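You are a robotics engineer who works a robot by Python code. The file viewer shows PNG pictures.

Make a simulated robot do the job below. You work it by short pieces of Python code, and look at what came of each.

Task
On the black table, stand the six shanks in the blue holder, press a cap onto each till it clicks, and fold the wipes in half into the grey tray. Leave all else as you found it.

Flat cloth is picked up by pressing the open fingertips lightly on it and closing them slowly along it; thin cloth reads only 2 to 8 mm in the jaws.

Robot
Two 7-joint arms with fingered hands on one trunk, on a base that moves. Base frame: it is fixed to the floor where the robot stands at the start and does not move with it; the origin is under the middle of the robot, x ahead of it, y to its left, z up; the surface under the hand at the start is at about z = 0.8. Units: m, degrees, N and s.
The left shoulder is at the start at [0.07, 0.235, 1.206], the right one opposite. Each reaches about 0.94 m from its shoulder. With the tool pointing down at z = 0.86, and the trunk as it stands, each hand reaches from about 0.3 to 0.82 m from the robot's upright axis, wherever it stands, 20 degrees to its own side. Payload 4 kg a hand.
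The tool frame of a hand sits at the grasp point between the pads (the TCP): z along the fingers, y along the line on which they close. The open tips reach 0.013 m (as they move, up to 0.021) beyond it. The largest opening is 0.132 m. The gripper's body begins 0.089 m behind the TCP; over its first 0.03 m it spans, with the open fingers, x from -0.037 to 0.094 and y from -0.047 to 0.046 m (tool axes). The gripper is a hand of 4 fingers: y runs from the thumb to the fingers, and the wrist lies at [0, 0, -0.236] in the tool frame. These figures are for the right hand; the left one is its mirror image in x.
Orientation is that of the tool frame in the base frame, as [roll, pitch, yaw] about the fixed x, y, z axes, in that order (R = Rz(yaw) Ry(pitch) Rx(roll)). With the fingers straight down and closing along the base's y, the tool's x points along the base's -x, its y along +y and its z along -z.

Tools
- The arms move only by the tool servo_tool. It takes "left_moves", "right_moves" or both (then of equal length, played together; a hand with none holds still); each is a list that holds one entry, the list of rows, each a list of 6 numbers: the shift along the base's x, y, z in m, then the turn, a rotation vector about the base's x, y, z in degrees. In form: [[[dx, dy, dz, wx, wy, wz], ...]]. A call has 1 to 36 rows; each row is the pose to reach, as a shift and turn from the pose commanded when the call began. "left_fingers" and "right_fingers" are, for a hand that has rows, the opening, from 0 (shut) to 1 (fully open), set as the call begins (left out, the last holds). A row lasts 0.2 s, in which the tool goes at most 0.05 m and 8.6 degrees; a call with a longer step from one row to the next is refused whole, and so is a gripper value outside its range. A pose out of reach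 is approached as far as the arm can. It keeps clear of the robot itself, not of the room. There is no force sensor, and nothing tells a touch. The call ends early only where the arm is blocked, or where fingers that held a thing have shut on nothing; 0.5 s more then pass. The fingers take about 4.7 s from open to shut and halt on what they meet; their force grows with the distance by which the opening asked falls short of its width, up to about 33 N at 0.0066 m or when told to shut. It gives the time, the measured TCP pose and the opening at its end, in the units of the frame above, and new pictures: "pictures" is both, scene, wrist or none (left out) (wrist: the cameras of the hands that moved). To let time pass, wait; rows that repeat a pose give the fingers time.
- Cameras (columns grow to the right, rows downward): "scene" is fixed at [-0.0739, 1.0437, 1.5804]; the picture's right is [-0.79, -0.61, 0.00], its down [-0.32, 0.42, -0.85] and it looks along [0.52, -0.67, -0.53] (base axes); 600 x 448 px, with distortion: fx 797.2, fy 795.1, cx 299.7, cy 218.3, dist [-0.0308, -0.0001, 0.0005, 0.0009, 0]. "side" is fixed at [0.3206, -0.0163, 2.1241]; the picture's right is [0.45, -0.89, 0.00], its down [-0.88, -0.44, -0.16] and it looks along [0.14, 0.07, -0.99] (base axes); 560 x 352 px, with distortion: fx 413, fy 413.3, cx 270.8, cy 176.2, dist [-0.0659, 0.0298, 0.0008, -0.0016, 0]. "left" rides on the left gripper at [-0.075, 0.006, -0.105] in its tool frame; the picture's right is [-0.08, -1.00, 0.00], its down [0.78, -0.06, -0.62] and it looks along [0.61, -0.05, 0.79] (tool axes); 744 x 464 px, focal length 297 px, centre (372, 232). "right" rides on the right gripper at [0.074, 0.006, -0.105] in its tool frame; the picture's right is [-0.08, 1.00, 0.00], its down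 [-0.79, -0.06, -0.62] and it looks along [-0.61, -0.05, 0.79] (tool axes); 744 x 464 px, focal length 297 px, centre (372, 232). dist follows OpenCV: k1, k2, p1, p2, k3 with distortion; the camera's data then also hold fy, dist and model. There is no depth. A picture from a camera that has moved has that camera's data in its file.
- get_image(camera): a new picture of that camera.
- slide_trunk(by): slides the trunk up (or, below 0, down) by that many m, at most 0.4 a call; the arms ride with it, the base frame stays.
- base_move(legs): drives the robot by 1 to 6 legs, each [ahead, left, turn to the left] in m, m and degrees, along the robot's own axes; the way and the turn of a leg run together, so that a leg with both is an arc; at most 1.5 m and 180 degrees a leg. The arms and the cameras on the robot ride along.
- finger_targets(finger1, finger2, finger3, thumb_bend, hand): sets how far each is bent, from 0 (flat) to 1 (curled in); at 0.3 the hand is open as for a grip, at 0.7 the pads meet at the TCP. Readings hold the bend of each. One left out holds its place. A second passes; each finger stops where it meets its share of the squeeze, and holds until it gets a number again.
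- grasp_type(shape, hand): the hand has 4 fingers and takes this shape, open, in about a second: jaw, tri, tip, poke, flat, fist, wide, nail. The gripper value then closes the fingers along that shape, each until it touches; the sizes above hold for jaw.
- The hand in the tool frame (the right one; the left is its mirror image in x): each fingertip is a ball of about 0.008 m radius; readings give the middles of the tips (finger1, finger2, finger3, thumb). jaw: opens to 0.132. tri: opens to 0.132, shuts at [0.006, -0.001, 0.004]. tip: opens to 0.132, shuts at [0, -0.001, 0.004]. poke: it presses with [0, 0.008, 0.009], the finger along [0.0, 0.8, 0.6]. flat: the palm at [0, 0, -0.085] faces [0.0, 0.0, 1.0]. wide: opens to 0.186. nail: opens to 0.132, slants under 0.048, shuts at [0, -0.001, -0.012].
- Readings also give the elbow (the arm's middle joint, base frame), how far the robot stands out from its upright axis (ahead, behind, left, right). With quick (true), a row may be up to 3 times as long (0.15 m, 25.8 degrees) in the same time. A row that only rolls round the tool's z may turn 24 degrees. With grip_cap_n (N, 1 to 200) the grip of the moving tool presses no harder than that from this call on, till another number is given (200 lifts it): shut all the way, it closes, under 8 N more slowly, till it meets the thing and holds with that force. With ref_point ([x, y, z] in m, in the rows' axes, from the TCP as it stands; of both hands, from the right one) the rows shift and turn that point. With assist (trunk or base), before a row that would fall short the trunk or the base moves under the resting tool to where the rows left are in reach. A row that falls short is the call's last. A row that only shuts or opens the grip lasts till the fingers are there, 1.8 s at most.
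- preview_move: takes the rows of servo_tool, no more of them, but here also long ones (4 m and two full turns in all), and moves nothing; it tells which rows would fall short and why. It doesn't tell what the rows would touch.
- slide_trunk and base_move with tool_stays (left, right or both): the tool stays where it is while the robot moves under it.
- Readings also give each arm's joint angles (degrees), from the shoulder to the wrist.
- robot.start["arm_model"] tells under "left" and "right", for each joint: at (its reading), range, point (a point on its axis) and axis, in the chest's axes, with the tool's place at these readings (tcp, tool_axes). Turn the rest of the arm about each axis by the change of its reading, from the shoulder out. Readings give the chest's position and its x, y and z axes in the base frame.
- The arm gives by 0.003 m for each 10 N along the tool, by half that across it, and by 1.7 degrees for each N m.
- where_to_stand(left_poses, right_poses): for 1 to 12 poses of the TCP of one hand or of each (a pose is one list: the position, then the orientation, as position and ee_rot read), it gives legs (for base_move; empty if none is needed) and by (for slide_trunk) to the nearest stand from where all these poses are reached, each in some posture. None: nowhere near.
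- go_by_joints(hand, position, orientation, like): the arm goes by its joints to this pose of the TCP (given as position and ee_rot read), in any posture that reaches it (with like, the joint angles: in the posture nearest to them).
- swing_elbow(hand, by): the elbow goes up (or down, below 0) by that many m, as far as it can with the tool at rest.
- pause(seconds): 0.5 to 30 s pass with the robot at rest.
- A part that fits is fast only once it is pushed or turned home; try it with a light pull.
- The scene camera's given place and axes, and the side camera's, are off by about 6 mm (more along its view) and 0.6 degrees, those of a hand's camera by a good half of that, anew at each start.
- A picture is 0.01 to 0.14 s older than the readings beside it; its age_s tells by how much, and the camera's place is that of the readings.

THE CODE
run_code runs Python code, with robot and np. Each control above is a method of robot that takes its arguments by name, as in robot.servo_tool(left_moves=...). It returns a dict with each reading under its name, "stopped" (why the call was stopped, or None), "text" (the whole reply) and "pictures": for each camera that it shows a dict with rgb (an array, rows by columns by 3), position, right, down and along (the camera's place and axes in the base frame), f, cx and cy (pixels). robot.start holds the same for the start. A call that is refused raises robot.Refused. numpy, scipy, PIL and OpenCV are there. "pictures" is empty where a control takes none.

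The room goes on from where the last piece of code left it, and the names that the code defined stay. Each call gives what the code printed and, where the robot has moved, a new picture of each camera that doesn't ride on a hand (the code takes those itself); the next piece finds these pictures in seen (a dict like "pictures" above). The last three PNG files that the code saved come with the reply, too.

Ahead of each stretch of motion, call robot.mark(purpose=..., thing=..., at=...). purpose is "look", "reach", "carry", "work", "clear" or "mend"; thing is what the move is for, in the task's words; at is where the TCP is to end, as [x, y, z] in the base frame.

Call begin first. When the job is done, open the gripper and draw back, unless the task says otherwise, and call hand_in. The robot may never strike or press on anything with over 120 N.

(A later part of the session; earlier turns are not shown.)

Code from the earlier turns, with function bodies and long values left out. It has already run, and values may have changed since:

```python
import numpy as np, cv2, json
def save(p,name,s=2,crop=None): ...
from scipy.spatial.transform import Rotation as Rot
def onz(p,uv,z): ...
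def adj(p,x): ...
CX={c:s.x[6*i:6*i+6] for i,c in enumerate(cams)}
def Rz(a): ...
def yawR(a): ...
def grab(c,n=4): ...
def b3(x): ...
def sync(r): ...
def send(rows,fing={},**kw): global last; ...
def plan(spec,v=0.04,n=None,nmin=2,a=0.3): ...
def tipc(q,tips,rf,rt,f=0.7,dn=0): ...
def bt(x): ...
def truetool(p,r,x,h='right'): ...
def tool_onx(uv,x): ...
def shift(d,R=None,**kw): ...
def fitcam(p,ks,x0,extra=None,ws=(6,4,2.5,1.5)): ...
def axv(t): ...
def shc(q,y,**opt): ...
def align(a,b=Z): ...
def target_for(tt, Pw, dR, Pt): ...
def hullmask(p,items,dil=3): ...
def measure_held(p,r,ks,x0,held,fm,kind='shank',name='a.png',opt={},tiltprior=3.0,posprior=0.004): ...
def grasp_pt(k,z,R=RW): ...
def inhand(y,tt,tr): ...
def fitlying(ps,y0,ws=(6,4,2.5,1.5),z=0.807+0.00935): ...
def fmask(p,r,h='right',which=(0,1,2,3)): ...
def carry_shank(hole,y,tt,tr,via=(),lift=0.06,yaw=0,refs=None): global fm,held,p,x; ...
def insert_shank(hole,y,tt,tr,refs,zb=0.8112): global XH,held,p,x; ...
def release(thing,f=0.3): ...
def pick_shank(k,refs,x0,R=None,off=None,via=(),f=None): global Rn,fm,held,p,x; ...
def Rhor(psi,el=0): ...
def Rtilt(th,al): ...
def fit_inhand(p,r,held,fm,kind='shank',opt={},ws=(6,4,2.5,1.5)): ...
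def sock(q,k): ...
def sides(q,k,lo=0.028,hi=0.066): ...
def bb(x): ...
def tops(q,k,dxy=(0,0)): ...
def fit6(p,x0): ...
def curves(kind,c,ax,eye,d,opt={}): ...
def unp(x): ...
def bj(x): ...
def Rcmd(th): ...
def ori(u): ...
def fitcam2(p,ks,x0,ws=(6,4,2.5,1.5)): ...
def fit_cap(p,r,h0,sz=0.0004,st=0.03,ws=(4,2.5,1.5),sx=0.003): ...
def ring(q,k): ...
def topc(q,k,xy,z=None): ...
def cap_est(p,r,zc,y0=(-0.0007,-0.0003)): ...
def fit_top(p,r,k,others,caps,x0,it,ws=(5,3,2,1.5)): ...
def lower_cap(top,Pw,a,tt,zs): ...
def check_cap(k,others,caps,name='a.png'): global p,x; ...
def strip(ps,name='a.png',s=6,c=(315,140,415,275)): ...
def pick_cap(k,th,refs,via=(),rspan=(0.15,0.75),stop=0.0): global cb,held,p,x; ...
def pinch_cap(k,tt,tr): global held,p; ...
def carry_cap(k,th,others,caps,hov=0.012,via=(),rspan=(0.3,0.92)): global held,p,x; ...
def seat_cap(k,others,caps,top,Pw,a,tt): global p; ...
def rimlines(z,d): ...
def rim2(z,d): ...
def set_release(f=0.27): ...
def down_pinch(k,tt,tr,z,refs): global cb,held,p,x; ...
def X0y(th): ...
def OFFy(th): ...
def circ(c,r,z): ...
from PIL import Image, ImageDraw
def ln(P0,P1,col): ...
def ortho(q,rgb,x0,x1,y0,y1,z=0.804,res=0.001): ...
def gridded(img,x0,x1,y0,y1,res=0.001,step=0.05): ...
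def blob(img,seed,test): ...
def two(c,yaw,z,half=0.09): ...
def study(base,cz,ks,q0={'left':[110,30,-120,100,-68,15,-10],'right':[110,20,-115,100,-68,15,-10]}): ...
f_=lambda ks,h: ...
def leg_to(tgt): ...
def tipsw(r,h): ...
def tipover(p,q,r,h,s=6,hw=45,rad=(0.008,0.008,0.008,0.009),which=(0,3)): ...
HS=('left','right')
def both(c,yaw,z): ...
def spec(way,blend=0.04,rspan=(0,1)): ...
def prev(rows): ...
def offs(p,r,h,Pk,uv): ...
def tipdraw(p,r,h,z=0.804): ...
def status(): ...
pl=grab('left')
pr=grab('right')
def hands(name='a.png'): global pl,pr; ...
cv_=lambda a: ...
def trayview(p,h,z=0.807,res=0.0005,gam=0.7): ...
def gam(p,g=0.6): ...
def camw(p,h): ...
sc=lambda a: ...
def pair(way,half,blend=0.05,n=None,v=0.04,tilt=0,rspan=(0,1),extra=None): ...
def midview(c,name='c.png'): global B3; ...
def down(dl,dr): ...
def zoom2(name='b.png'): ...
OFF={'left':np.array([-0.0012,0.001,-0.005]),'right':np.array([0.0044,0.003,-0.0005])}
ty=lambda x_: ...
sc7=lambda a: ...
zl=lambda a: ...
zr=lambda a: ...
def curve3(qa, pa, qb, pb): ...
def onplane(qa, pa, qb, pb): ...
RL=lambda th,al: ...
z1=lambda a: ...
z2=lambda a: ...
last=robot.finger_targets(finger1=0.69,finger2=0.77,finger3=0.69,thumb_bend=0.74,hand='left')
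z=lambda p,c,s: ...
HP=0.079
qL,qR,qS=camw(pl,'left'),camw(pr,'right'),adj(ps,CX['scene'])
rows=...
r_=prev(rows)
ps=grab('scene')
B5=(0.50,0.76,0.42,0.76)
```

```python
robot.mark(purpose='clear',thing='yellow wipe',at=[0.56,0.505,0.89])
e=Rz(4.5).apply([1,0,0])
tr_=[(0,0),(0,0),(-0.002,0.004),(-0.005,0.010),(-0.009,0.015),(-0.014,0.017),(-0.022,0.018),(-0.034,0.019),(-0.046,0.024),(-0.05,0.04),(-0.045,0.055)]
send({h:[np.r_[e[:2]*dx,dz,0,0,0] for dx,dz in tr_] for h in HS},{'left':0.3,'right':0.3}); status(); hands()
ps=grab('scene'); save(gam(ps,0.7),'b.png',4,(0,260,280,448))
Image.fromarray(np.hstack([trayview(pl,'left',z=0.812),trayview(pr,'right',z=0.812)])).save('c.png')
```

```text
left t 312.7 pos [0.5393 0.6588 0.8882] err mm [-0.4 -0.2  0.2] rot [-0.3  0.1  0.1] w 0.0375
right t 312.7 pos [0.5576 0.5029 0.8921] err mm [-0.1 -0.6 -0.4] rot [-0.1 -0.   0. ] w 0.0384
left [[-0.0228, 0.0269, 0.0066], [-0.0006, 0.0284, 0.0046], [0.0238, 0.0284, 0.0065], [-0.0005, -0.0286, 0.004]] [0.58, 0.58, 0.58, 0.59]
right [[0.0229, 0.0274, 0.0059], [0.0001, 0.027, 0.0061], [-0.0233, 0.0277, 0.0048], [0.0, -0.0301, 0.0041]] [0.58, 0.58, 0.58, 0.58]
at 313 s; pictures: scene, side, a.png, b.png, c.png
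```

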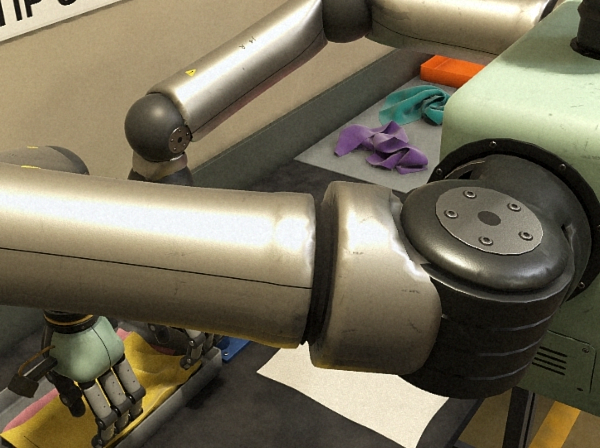

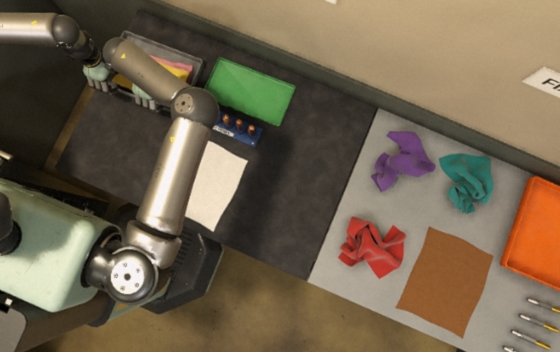

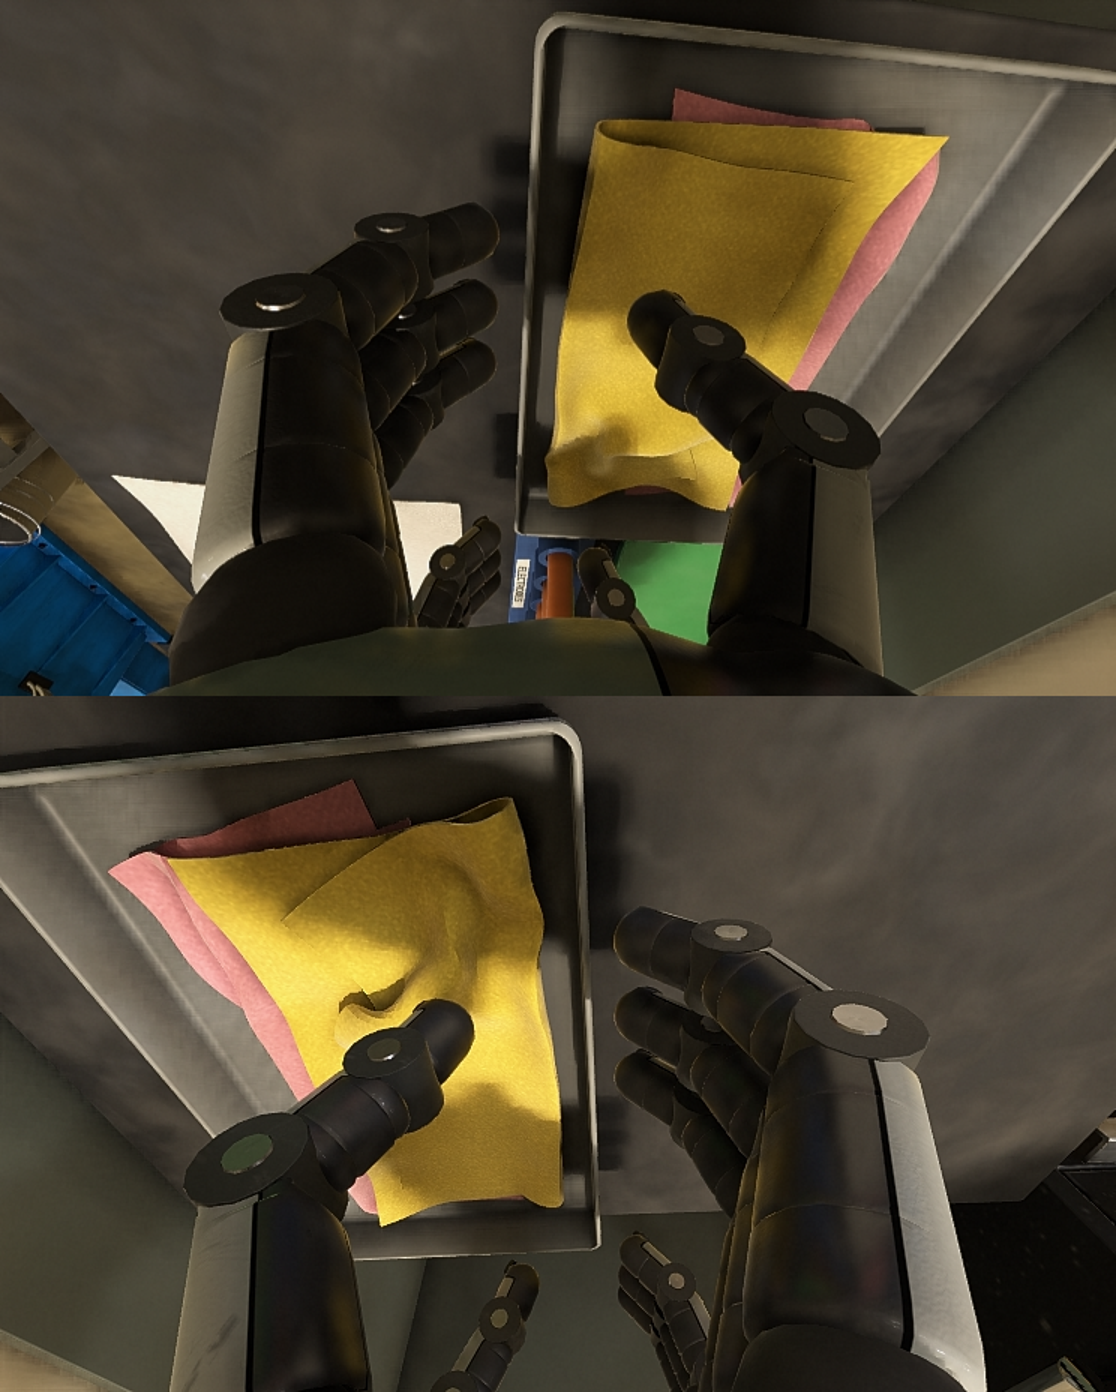

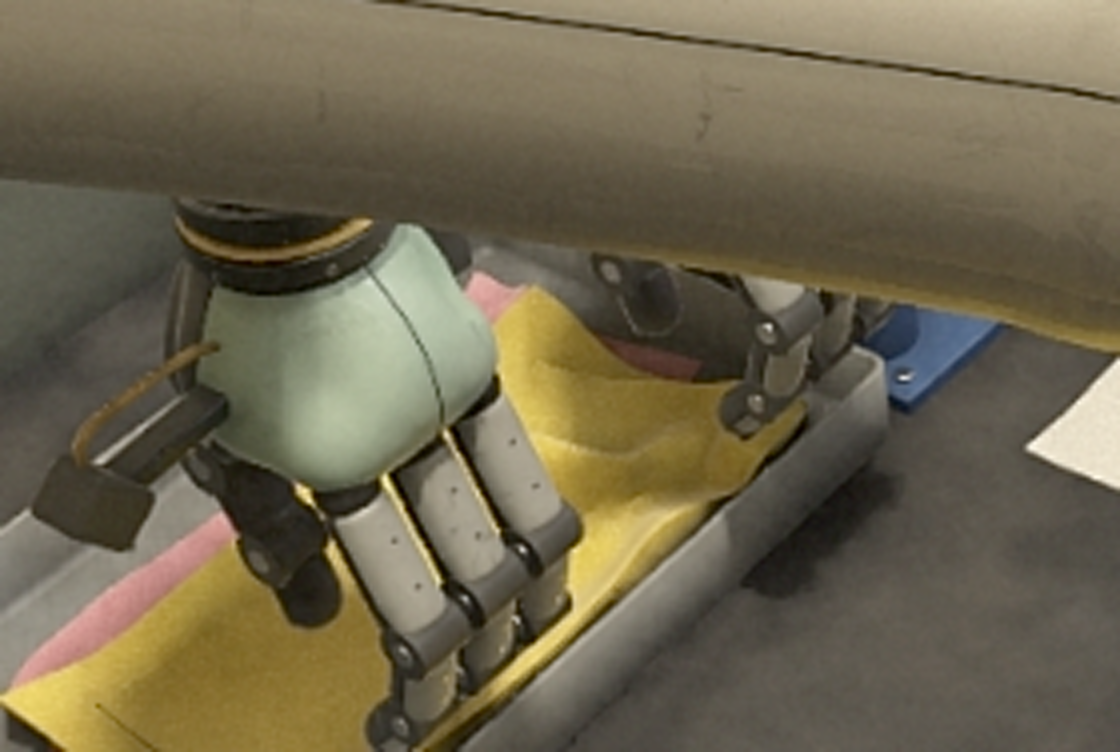

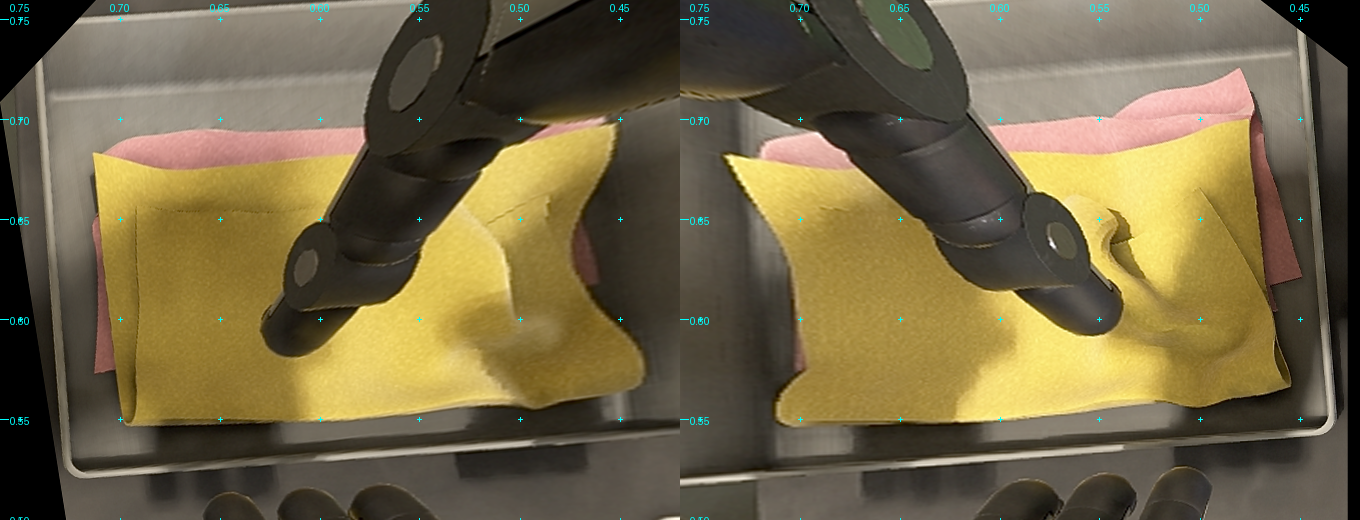

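```python
Rt_=Rz(4.5)*Rot.from_rotvec([0,np.radians(11),0])*yawR(90)
def thumb_at(h,P_): return np.array(P_)-Rt_.apply(last[h+'_fingertips'][3])+OFF[h]
TH={'left':np.array([0.640,0.676,0.8235]),'right':np.array([0.647,0.506,0.8245])}
DR={'left':np.array([0.024,0.016,0]),'right':np.array([0.031,-0.024,0])}
sp={h:dict(wps=[thumb_at(h,TH[h]+[-0.005,0,0.04]),thumb_at(h,TH[h])],R=Rt_,blend=0.02,rspan=(0,0.7)) for h in HS}
rows=plan(sp,v=0.022)
r_=prev({h:rows[h]+[rows[h][-1]+np.r_[DR[h],0,0,0]] for h in HS})
assert 'every row is in reach' in r_['text']
robot.mark(purpose='mend',thing='yellow wipe',at=[float(v) for v in thumb_at('right',TH['right']+DR['right'])])
send(rows); status(); hands()
```

```text
every row is in reach
left fingertips at the last pose, as now bent (base frame): [[0.606, 0.711, 0.827], [0.607, 0.688, 0.828], [0.608, 0.665, 0.828], [0.663, 0.693, 0.819]]
right fingertips at the last pose, as now bent (base frame): [[0.627, 0.457, 0.833], [0.625, 0.48, 0.833], [0.623, 0.503, 0.834], [0.682, 0.485, 0.824]]
left t 315.2 pos [0.6121 0.6743 0.8285] err mm [ 0.5 -0.1  0.6] rot [-0.4 -0.2  0. ] w 0.0375
right t 315.2 pos [0.6225 0.5066 0.8339] err mm [-0.2 -0.1  0.1] rot [-0.   0.2  0. ] w 0.0384
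left [[-0.0228, 0.0269, 0.0066], [-0.0006, 0.0284, 0.0046], [0.0238, 0.0284, 0.0065], [-0.0005, -0.0286, 0.004]] [0.58, 0.58, 0.58, 0.59]
right [[0.0229, 0.0274, 0.0059], [0.0001, 0.027, 0.0061], [-0.0233, 0.0277, 0.0048], [0.0, -0.0301, 0.0041]] [0.58, 0.58, 0.58, 0.58]
at 315 s; pictures: scene, side, a.png
```

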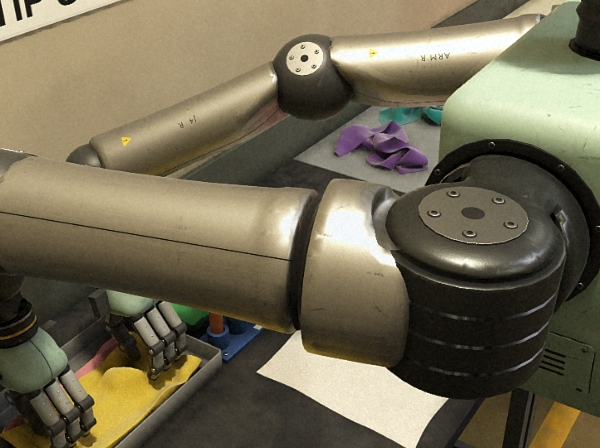

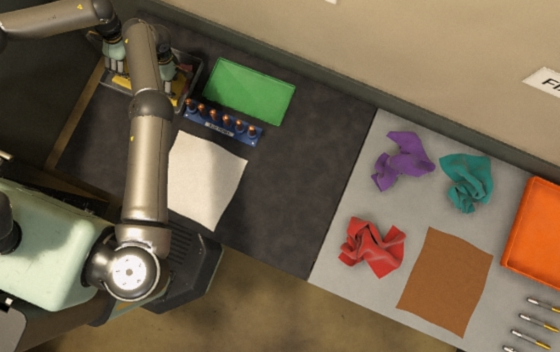

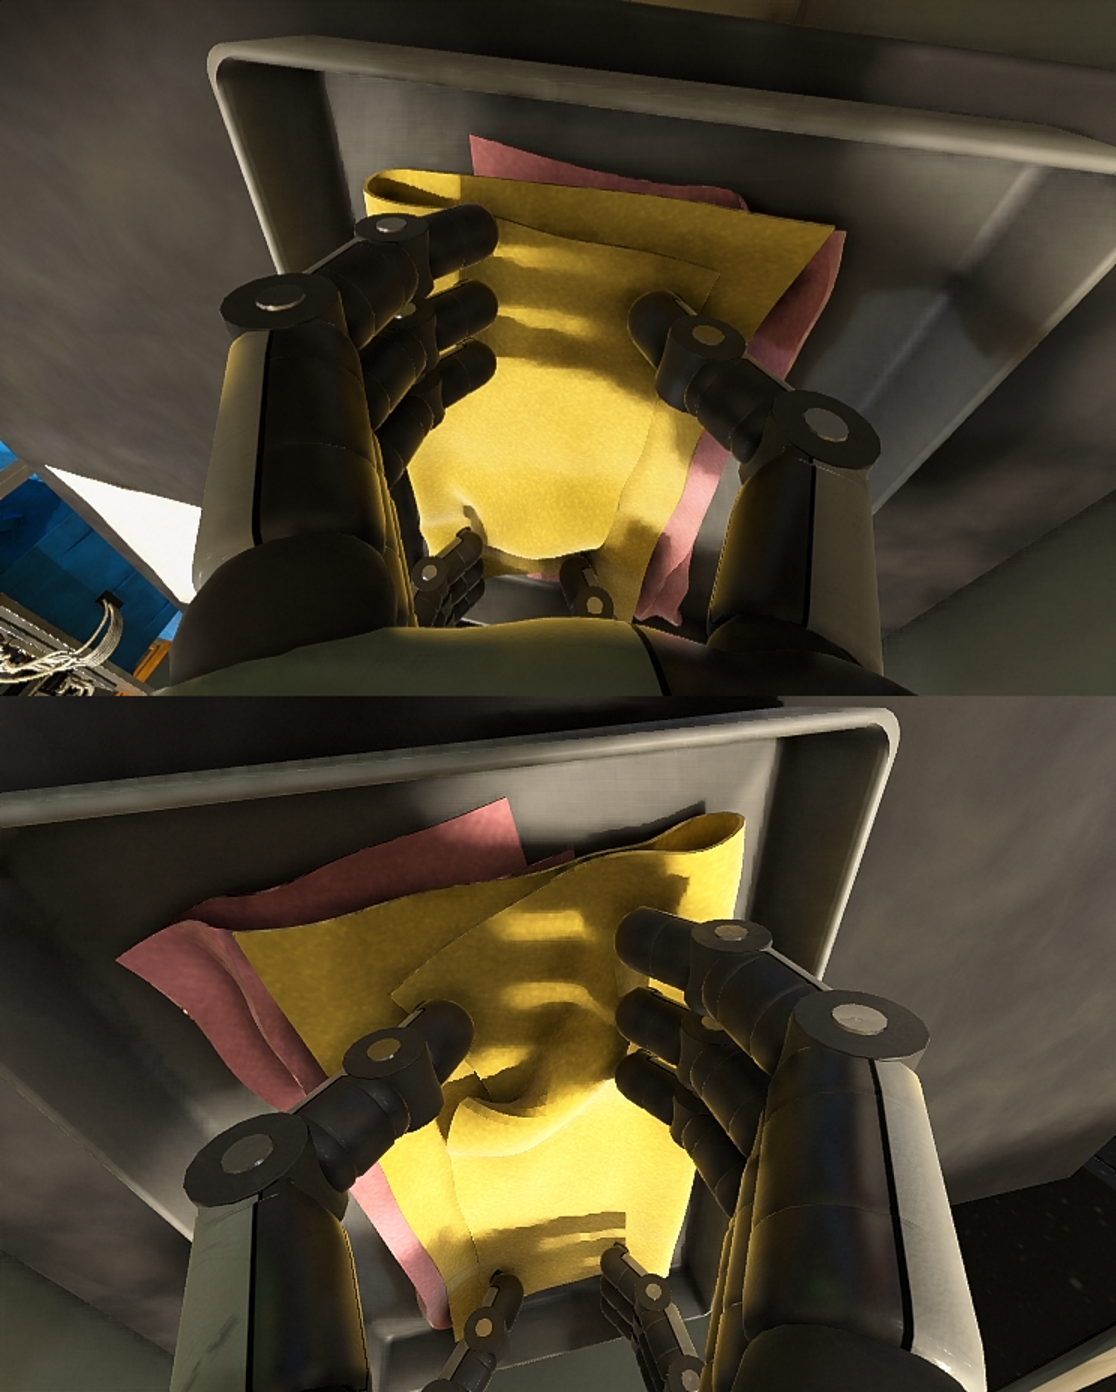

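```python
dz={'left':-0.0016,'right':-0.0024}
send({h:[np.r_[DR[h][:2]*u,dz[h],0,0,0] for u in (0,0.12,0.3,0.45)] for h in HS}); status(); hands()
```

```text
left t 316.6 pos [0.6225 0.6816 0.8265] err mm [0.1 0.  0.2] rot [-0.3 -0.2  0. ] w 0.0375
right t 316.6 pos [0.6364 0.4966 0.8314] err mm [-0.3  0.7  0. ] rot [-0.   0.2  0. ] w 0.0384
left [[-0.0228, 0.0269, 0.0066], [-0.0006, 0.0284, 0.0046], [0.0238, 0.0284, 0.0065], [-0.0005, -0.0286, 0.004]] [0.58, 0.58, 0.58, 0.59]
right [[0.0229, 0.0274, 0.0059], [0.0001, 0.027, 0.0061], [-0.0233, 0.0277, 0.0048], [0.0, -0.0301, 0.0041]] [0.58, 0.58, 0.58, 0.58]
at 317 s; pictures: scene, side, a.png
```

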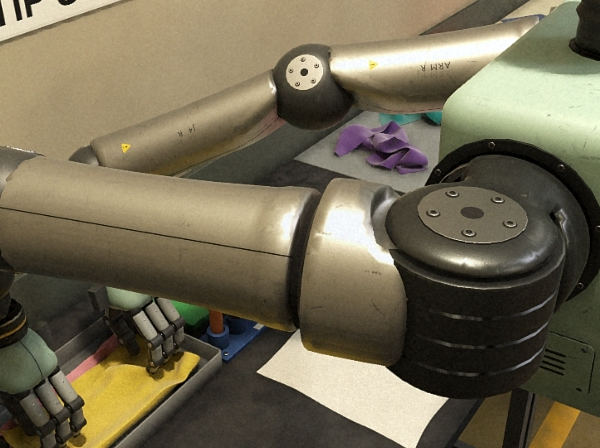

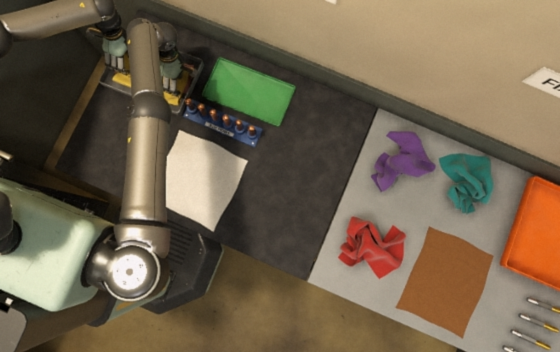

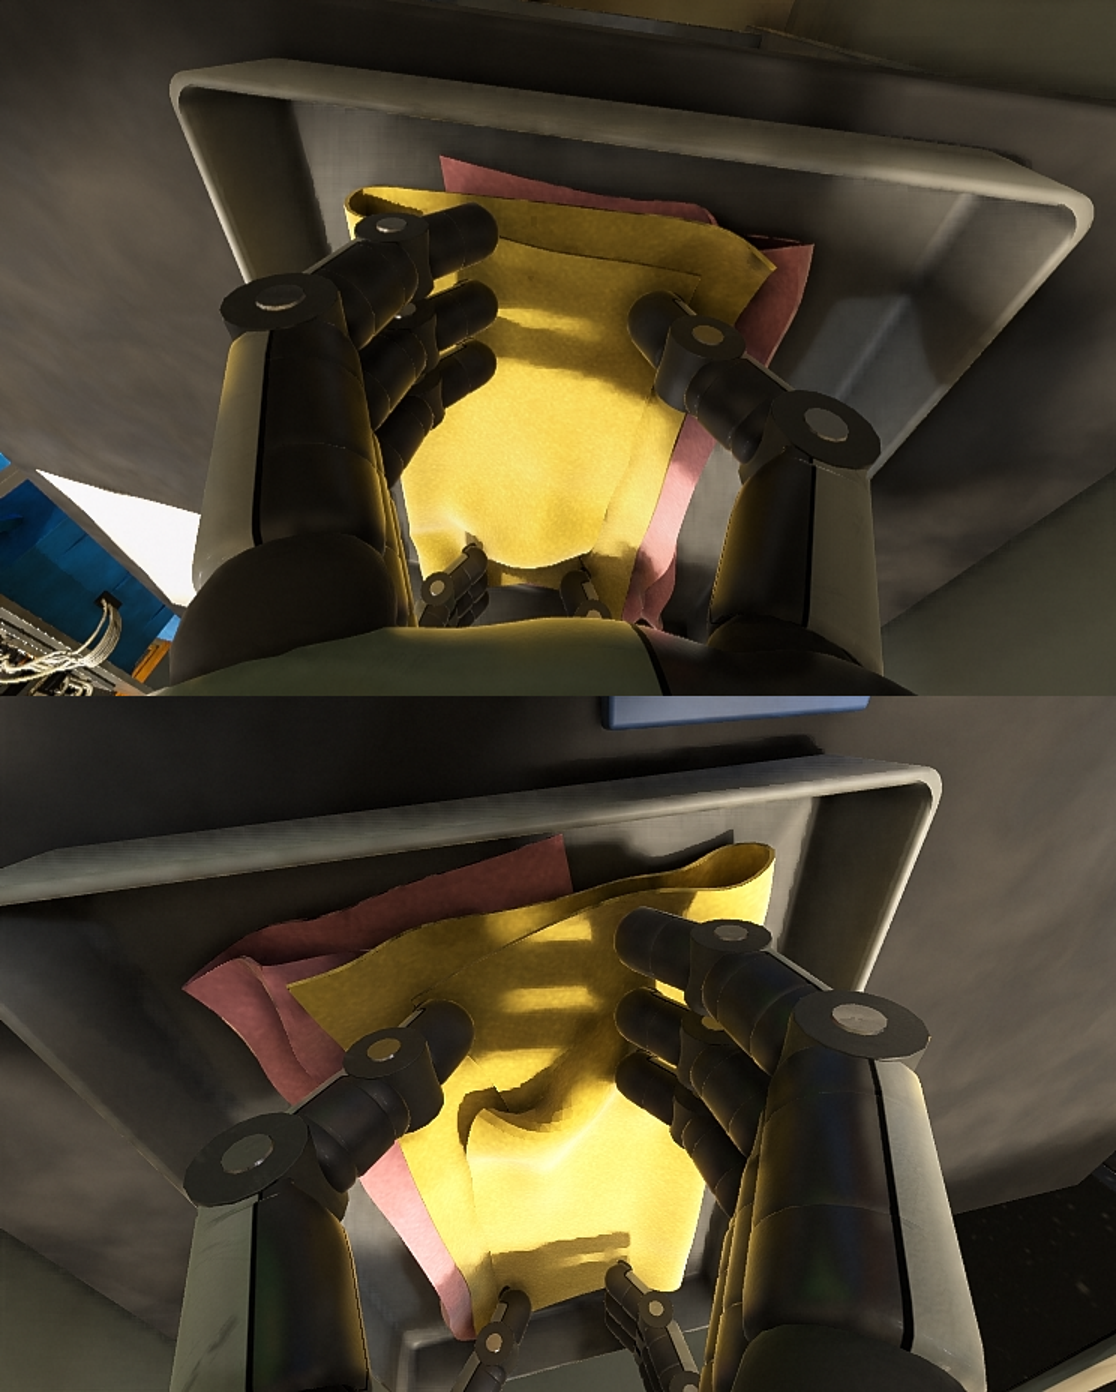

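```python
def tray2(z_=0.812,name='c.png',box=(0.53,0.74,0.44,0.74)):
    global B5
    B5=box; out=[]
    for p_,h in ((pl,'left'),(pr,'right')):
        im=Image.fromarray(trayview(p_,h,z=z_,res=0.0004,gam=0.8)); d=ImageDraw.Draw(im)
        for t in tipsw(last,h)-OFF[h]:
            u,v=(B5[3]-t[1])/0.0004,(B5[1]-t[0])/0.0004; d.ellipse([u-4,v-4,u+4,v+4],outline='lime')
        out.append(np.array(im))
    Image.fromarray(np.hstack(out)).save(name)
tray2()
Image.fromarray(np.vstack([z(pl,(400,130,560,270),6),z(pr,(180,150,340,290),6)])).resize((800,1400)).save('b.png')
for h in HS: print((tipsw(last,h)-OFF[h]).round(4))
```

```text
[[0.5943 0.7012 0.8299]
 [0.595  0.6789 0.8323]
 [0.5965 0.6546 0.8306]
 [0.6509 0.6832 0.8222]]
[[0.6059 0.4686 0.8314]
 [0.6044 0.4913 0.8312]
 [0.6022 0.5146 0.8326]
 [0.6606 0.4959 0.822 ]]
at 317 s; pictures: c.png, b.png
```

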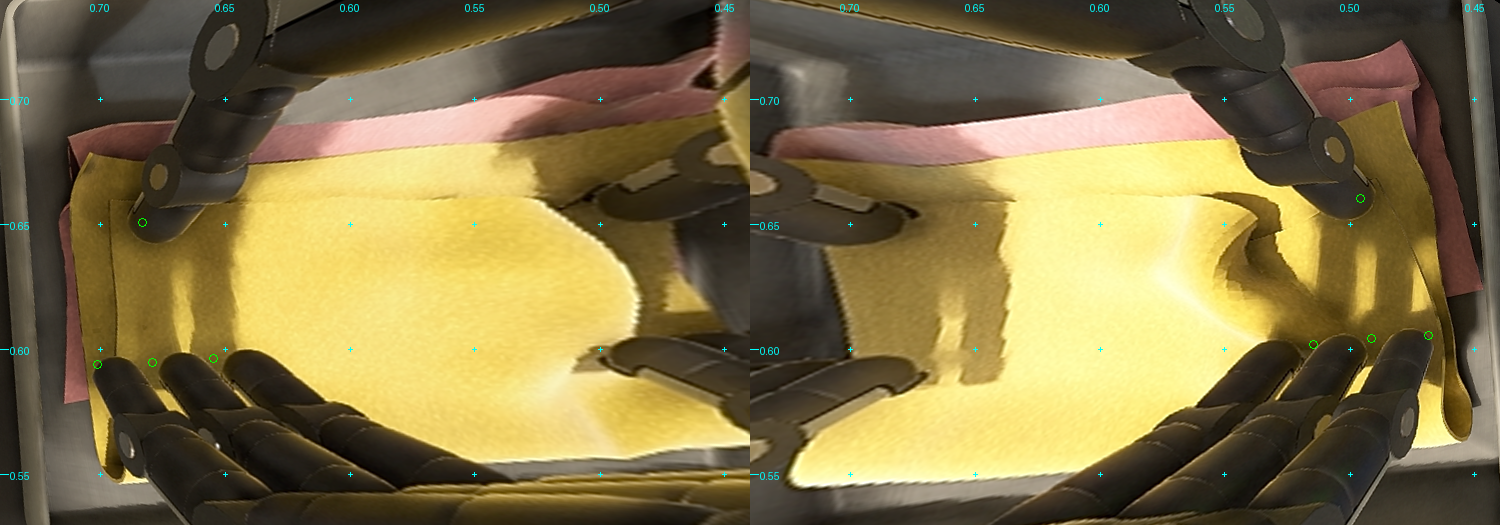

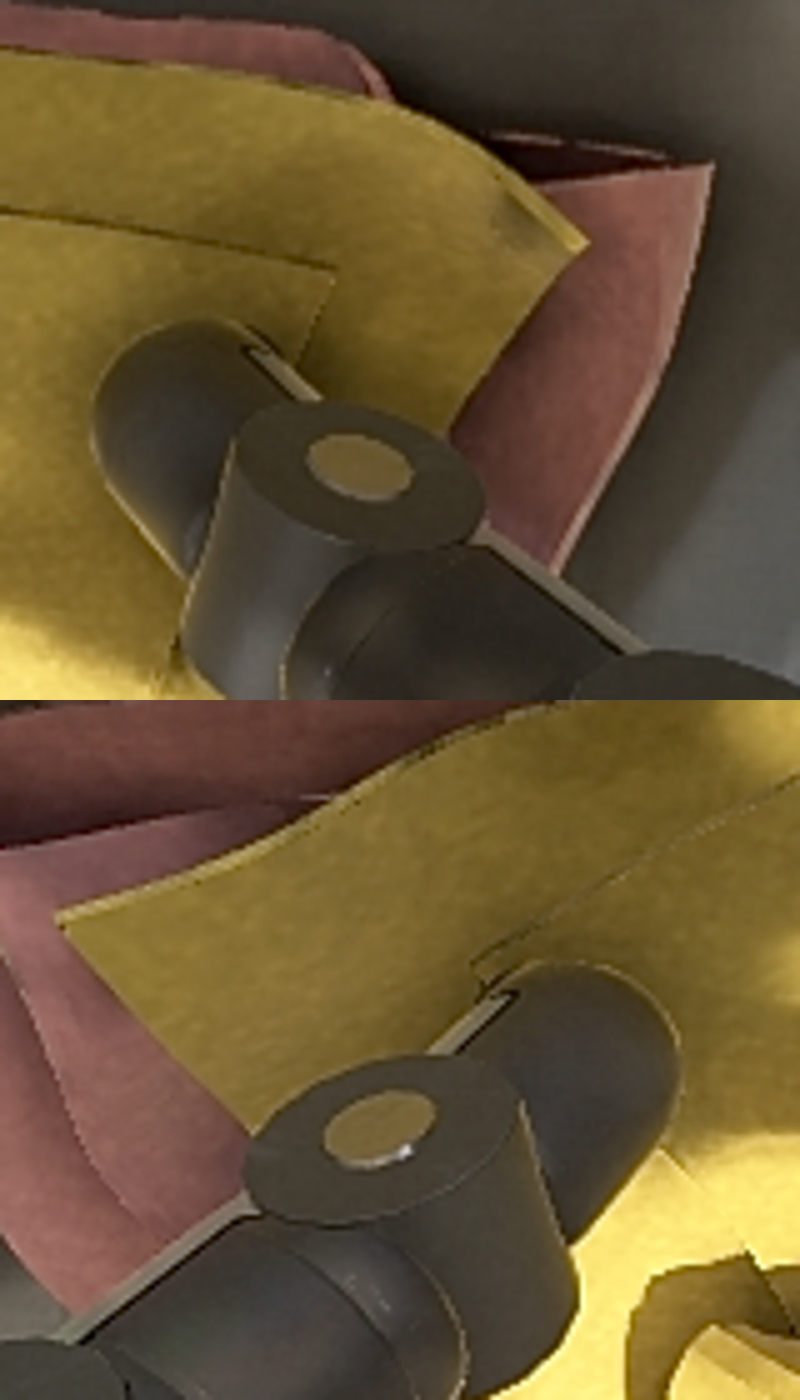

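```python
send({'left':[[0,0,0,0,0,0],[0,0,-0.0005,0,0,0],[0,0,-0.003,0,0,0]],'right':[[-0.004,0.003,0.003,0,0,0],[-0.009,0.006,0.001,0,0,0],[-0.009,0.006,-0.003,0,0,0]]}); status()
```

```text
left t 317.5 pos [0.6229 0.6811 0.8248] err mm [ 0.5 -0.5  1.5] rot [-0.3 -0.3  0. ] w 0.0389
right t 317.5 pos [0.6282 0.5017 0.8291] err mm [ 0.5 -0.2  0.7] rot [-0.   0.1  0. ] w 0.0384
left [[-0.0228, 0.0269, 0.0066], [-0.0006, 0.0284, 0.0046], [0.0238, 0.0284, 0.0065], [-0.0005, -0.0291, 0.0034]] [0.58, 0.58, 0.58, 0.58]
right [[0.0229, 0.0274, 0.0059], [0.0001, 0.027, 0.0061], [-0.0233, 0.0277, 0.0048], [-0.0009, -0.029, 0.0036]] [0.58, 0.58, 0.58, 0.58]
at 317 s; pictures: scene, side
```

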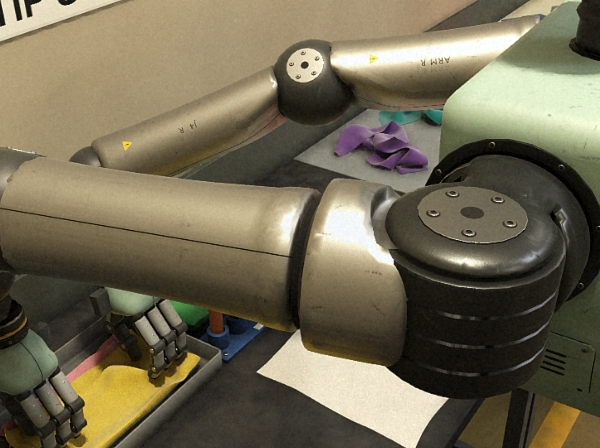

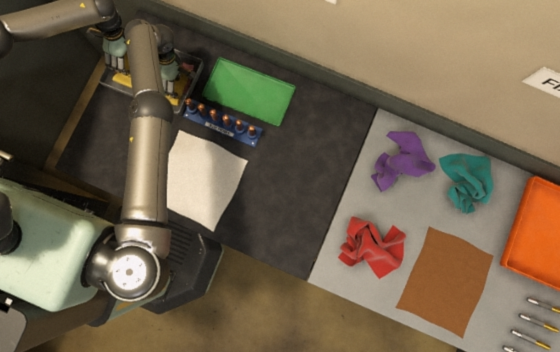

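```python
D2={'left':np.array([0.009,0.006]),'right':np.array([0.015,-0.010])}
send({h:[np.r_[D2[h]*u,-0.0002 if h=='right' else 0.0002,0,0,0] for u in (0.25,0.65,1)] for h in HS}); status(); hands(); tray2()
```

```text
left t 318.5 pos [0.6317 0.6867 0.8252] err mm [ 0.3 -0.9  1.7] rot [-0.5 -0.3 -0.1] w 0.0372
right t 318.5 pos [0.6424 0.4921 0.8293] err mm [-0.3  0.2  1.1] rot [0.1 0.1 0.1] w 0.0378
left [[-0.0228, 0.0269, 0.0066], [-0.0006, 0.0284, 0.0046], [0.0238, 0.0284, 0.0065], [-0.0002, -0.0273, 0.0048]] [0.58, 0.58, 0.58, 0.59]
right [[0.0229, 0.0274, 0.0059], [0.0001, 0.027, 0.0061], [-0.0233, 0.0277, 0.0048], [-0.0009, -0.029, 0.0036]] [0.58, 0.58, 0.58, 0.59]
at 318 s; pictures: scene, side, a.png, c.png
```

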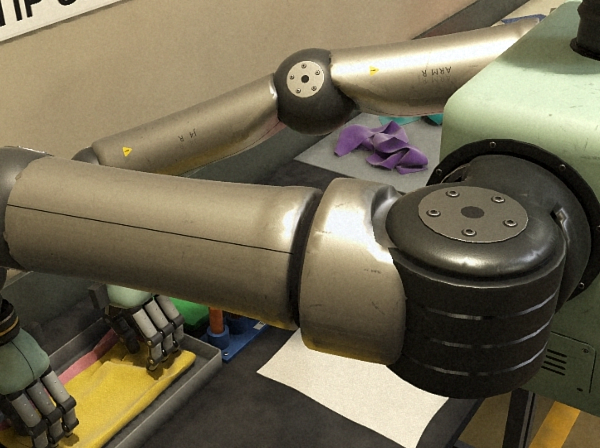

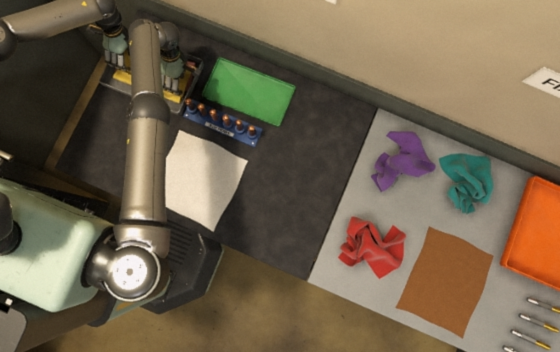

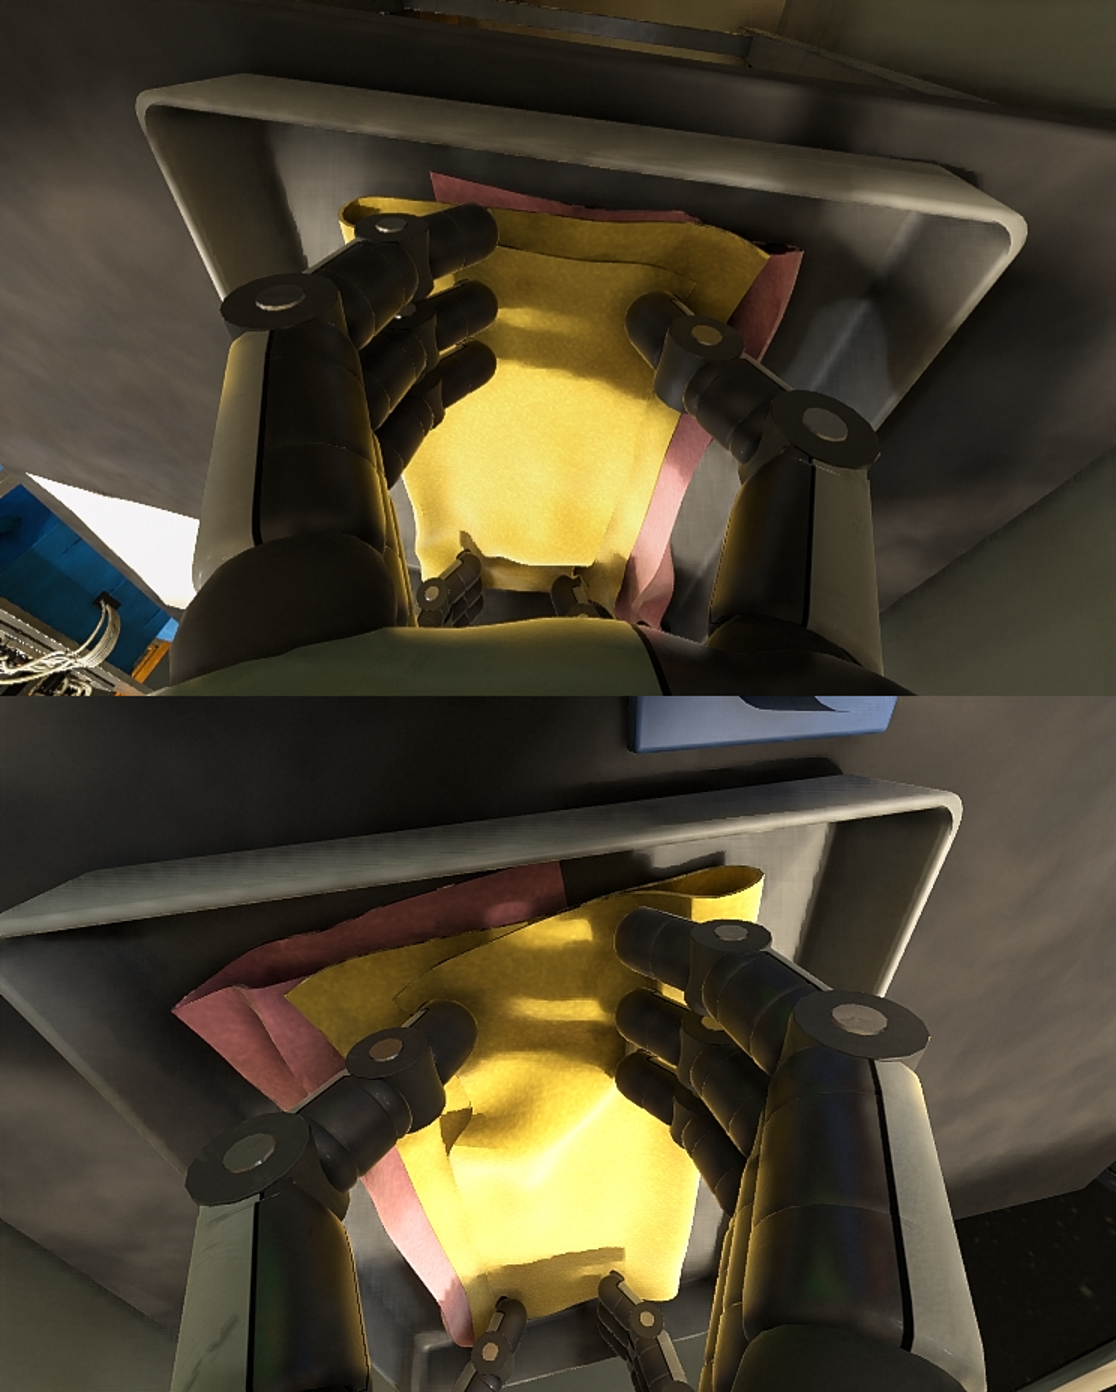

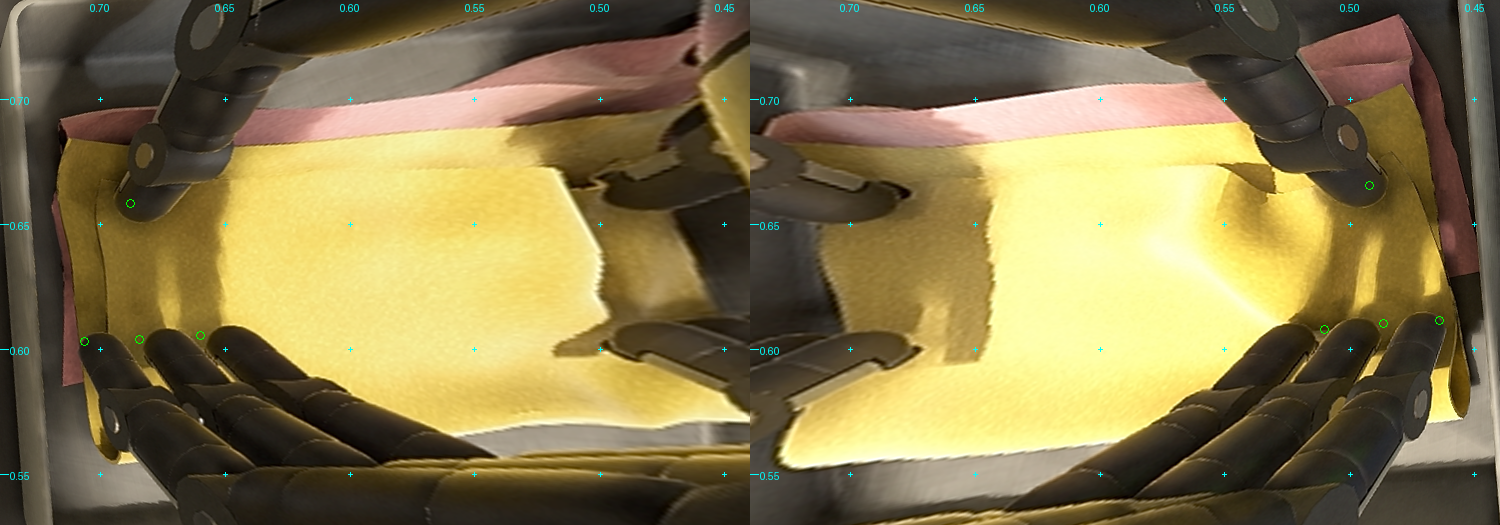

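```python
D2={'left':np.array([0.001,0.007]),'right':np.array([0.003,-0.009])}
send({h:[np.r_[D2[h]*u,dz_,0,0,0] for u,dz_ in ((0.3,0.0003),(0.7,0.0004),(1,0.0005),(1,0.006))]+[np.r_[D2[h]*[1,0.6]-[0.003,0],0.025,0,-3,0],np.r_[D2[h]*[1,0]-[0.012,0],0.05,0,-7,0],np.r_[D2[h]*[1,-0.5]-[0.025,0],0.065,0,-11,0]] for h in HS}); status(); hands(); tray2()
ps=grab('scene'); save(gam(ps,0.7),'b.png',4,(0,260,280,448))
```

```text
left t 321.1 pos [0.6072 0.6845 0.8887] err mm [-0.2  0.4  0.2] rot [-0.1  0.3 -0.1] w 0.0378
right t 321.1 pos [0.6198 0.4961 0.8932] err mm [-0.9 -0.3  0. ] rot [-0.  -0.  -0.1] w 0.0386
left [[-0.0228, 0.0269, 0.0066], [-0.0006, 0.0284, 0.0046], [0.0238, 0.0284, 0.0065], [-0.0001, -0.03, 0.0047]] [0.58, 0.58, 0.58, 0.59]
right [[0.0229, 0.0274, 0.0059], [0.0001, 0.027, 0.0061], [-0.0233, 0.0277, 0.0048], [-0.0004, -0.0301, 0.0042]] [0.58, 0.58, 0.58, 0.58]
at 321 s; pictures: scene, side, a.png, c.png, b.png
```

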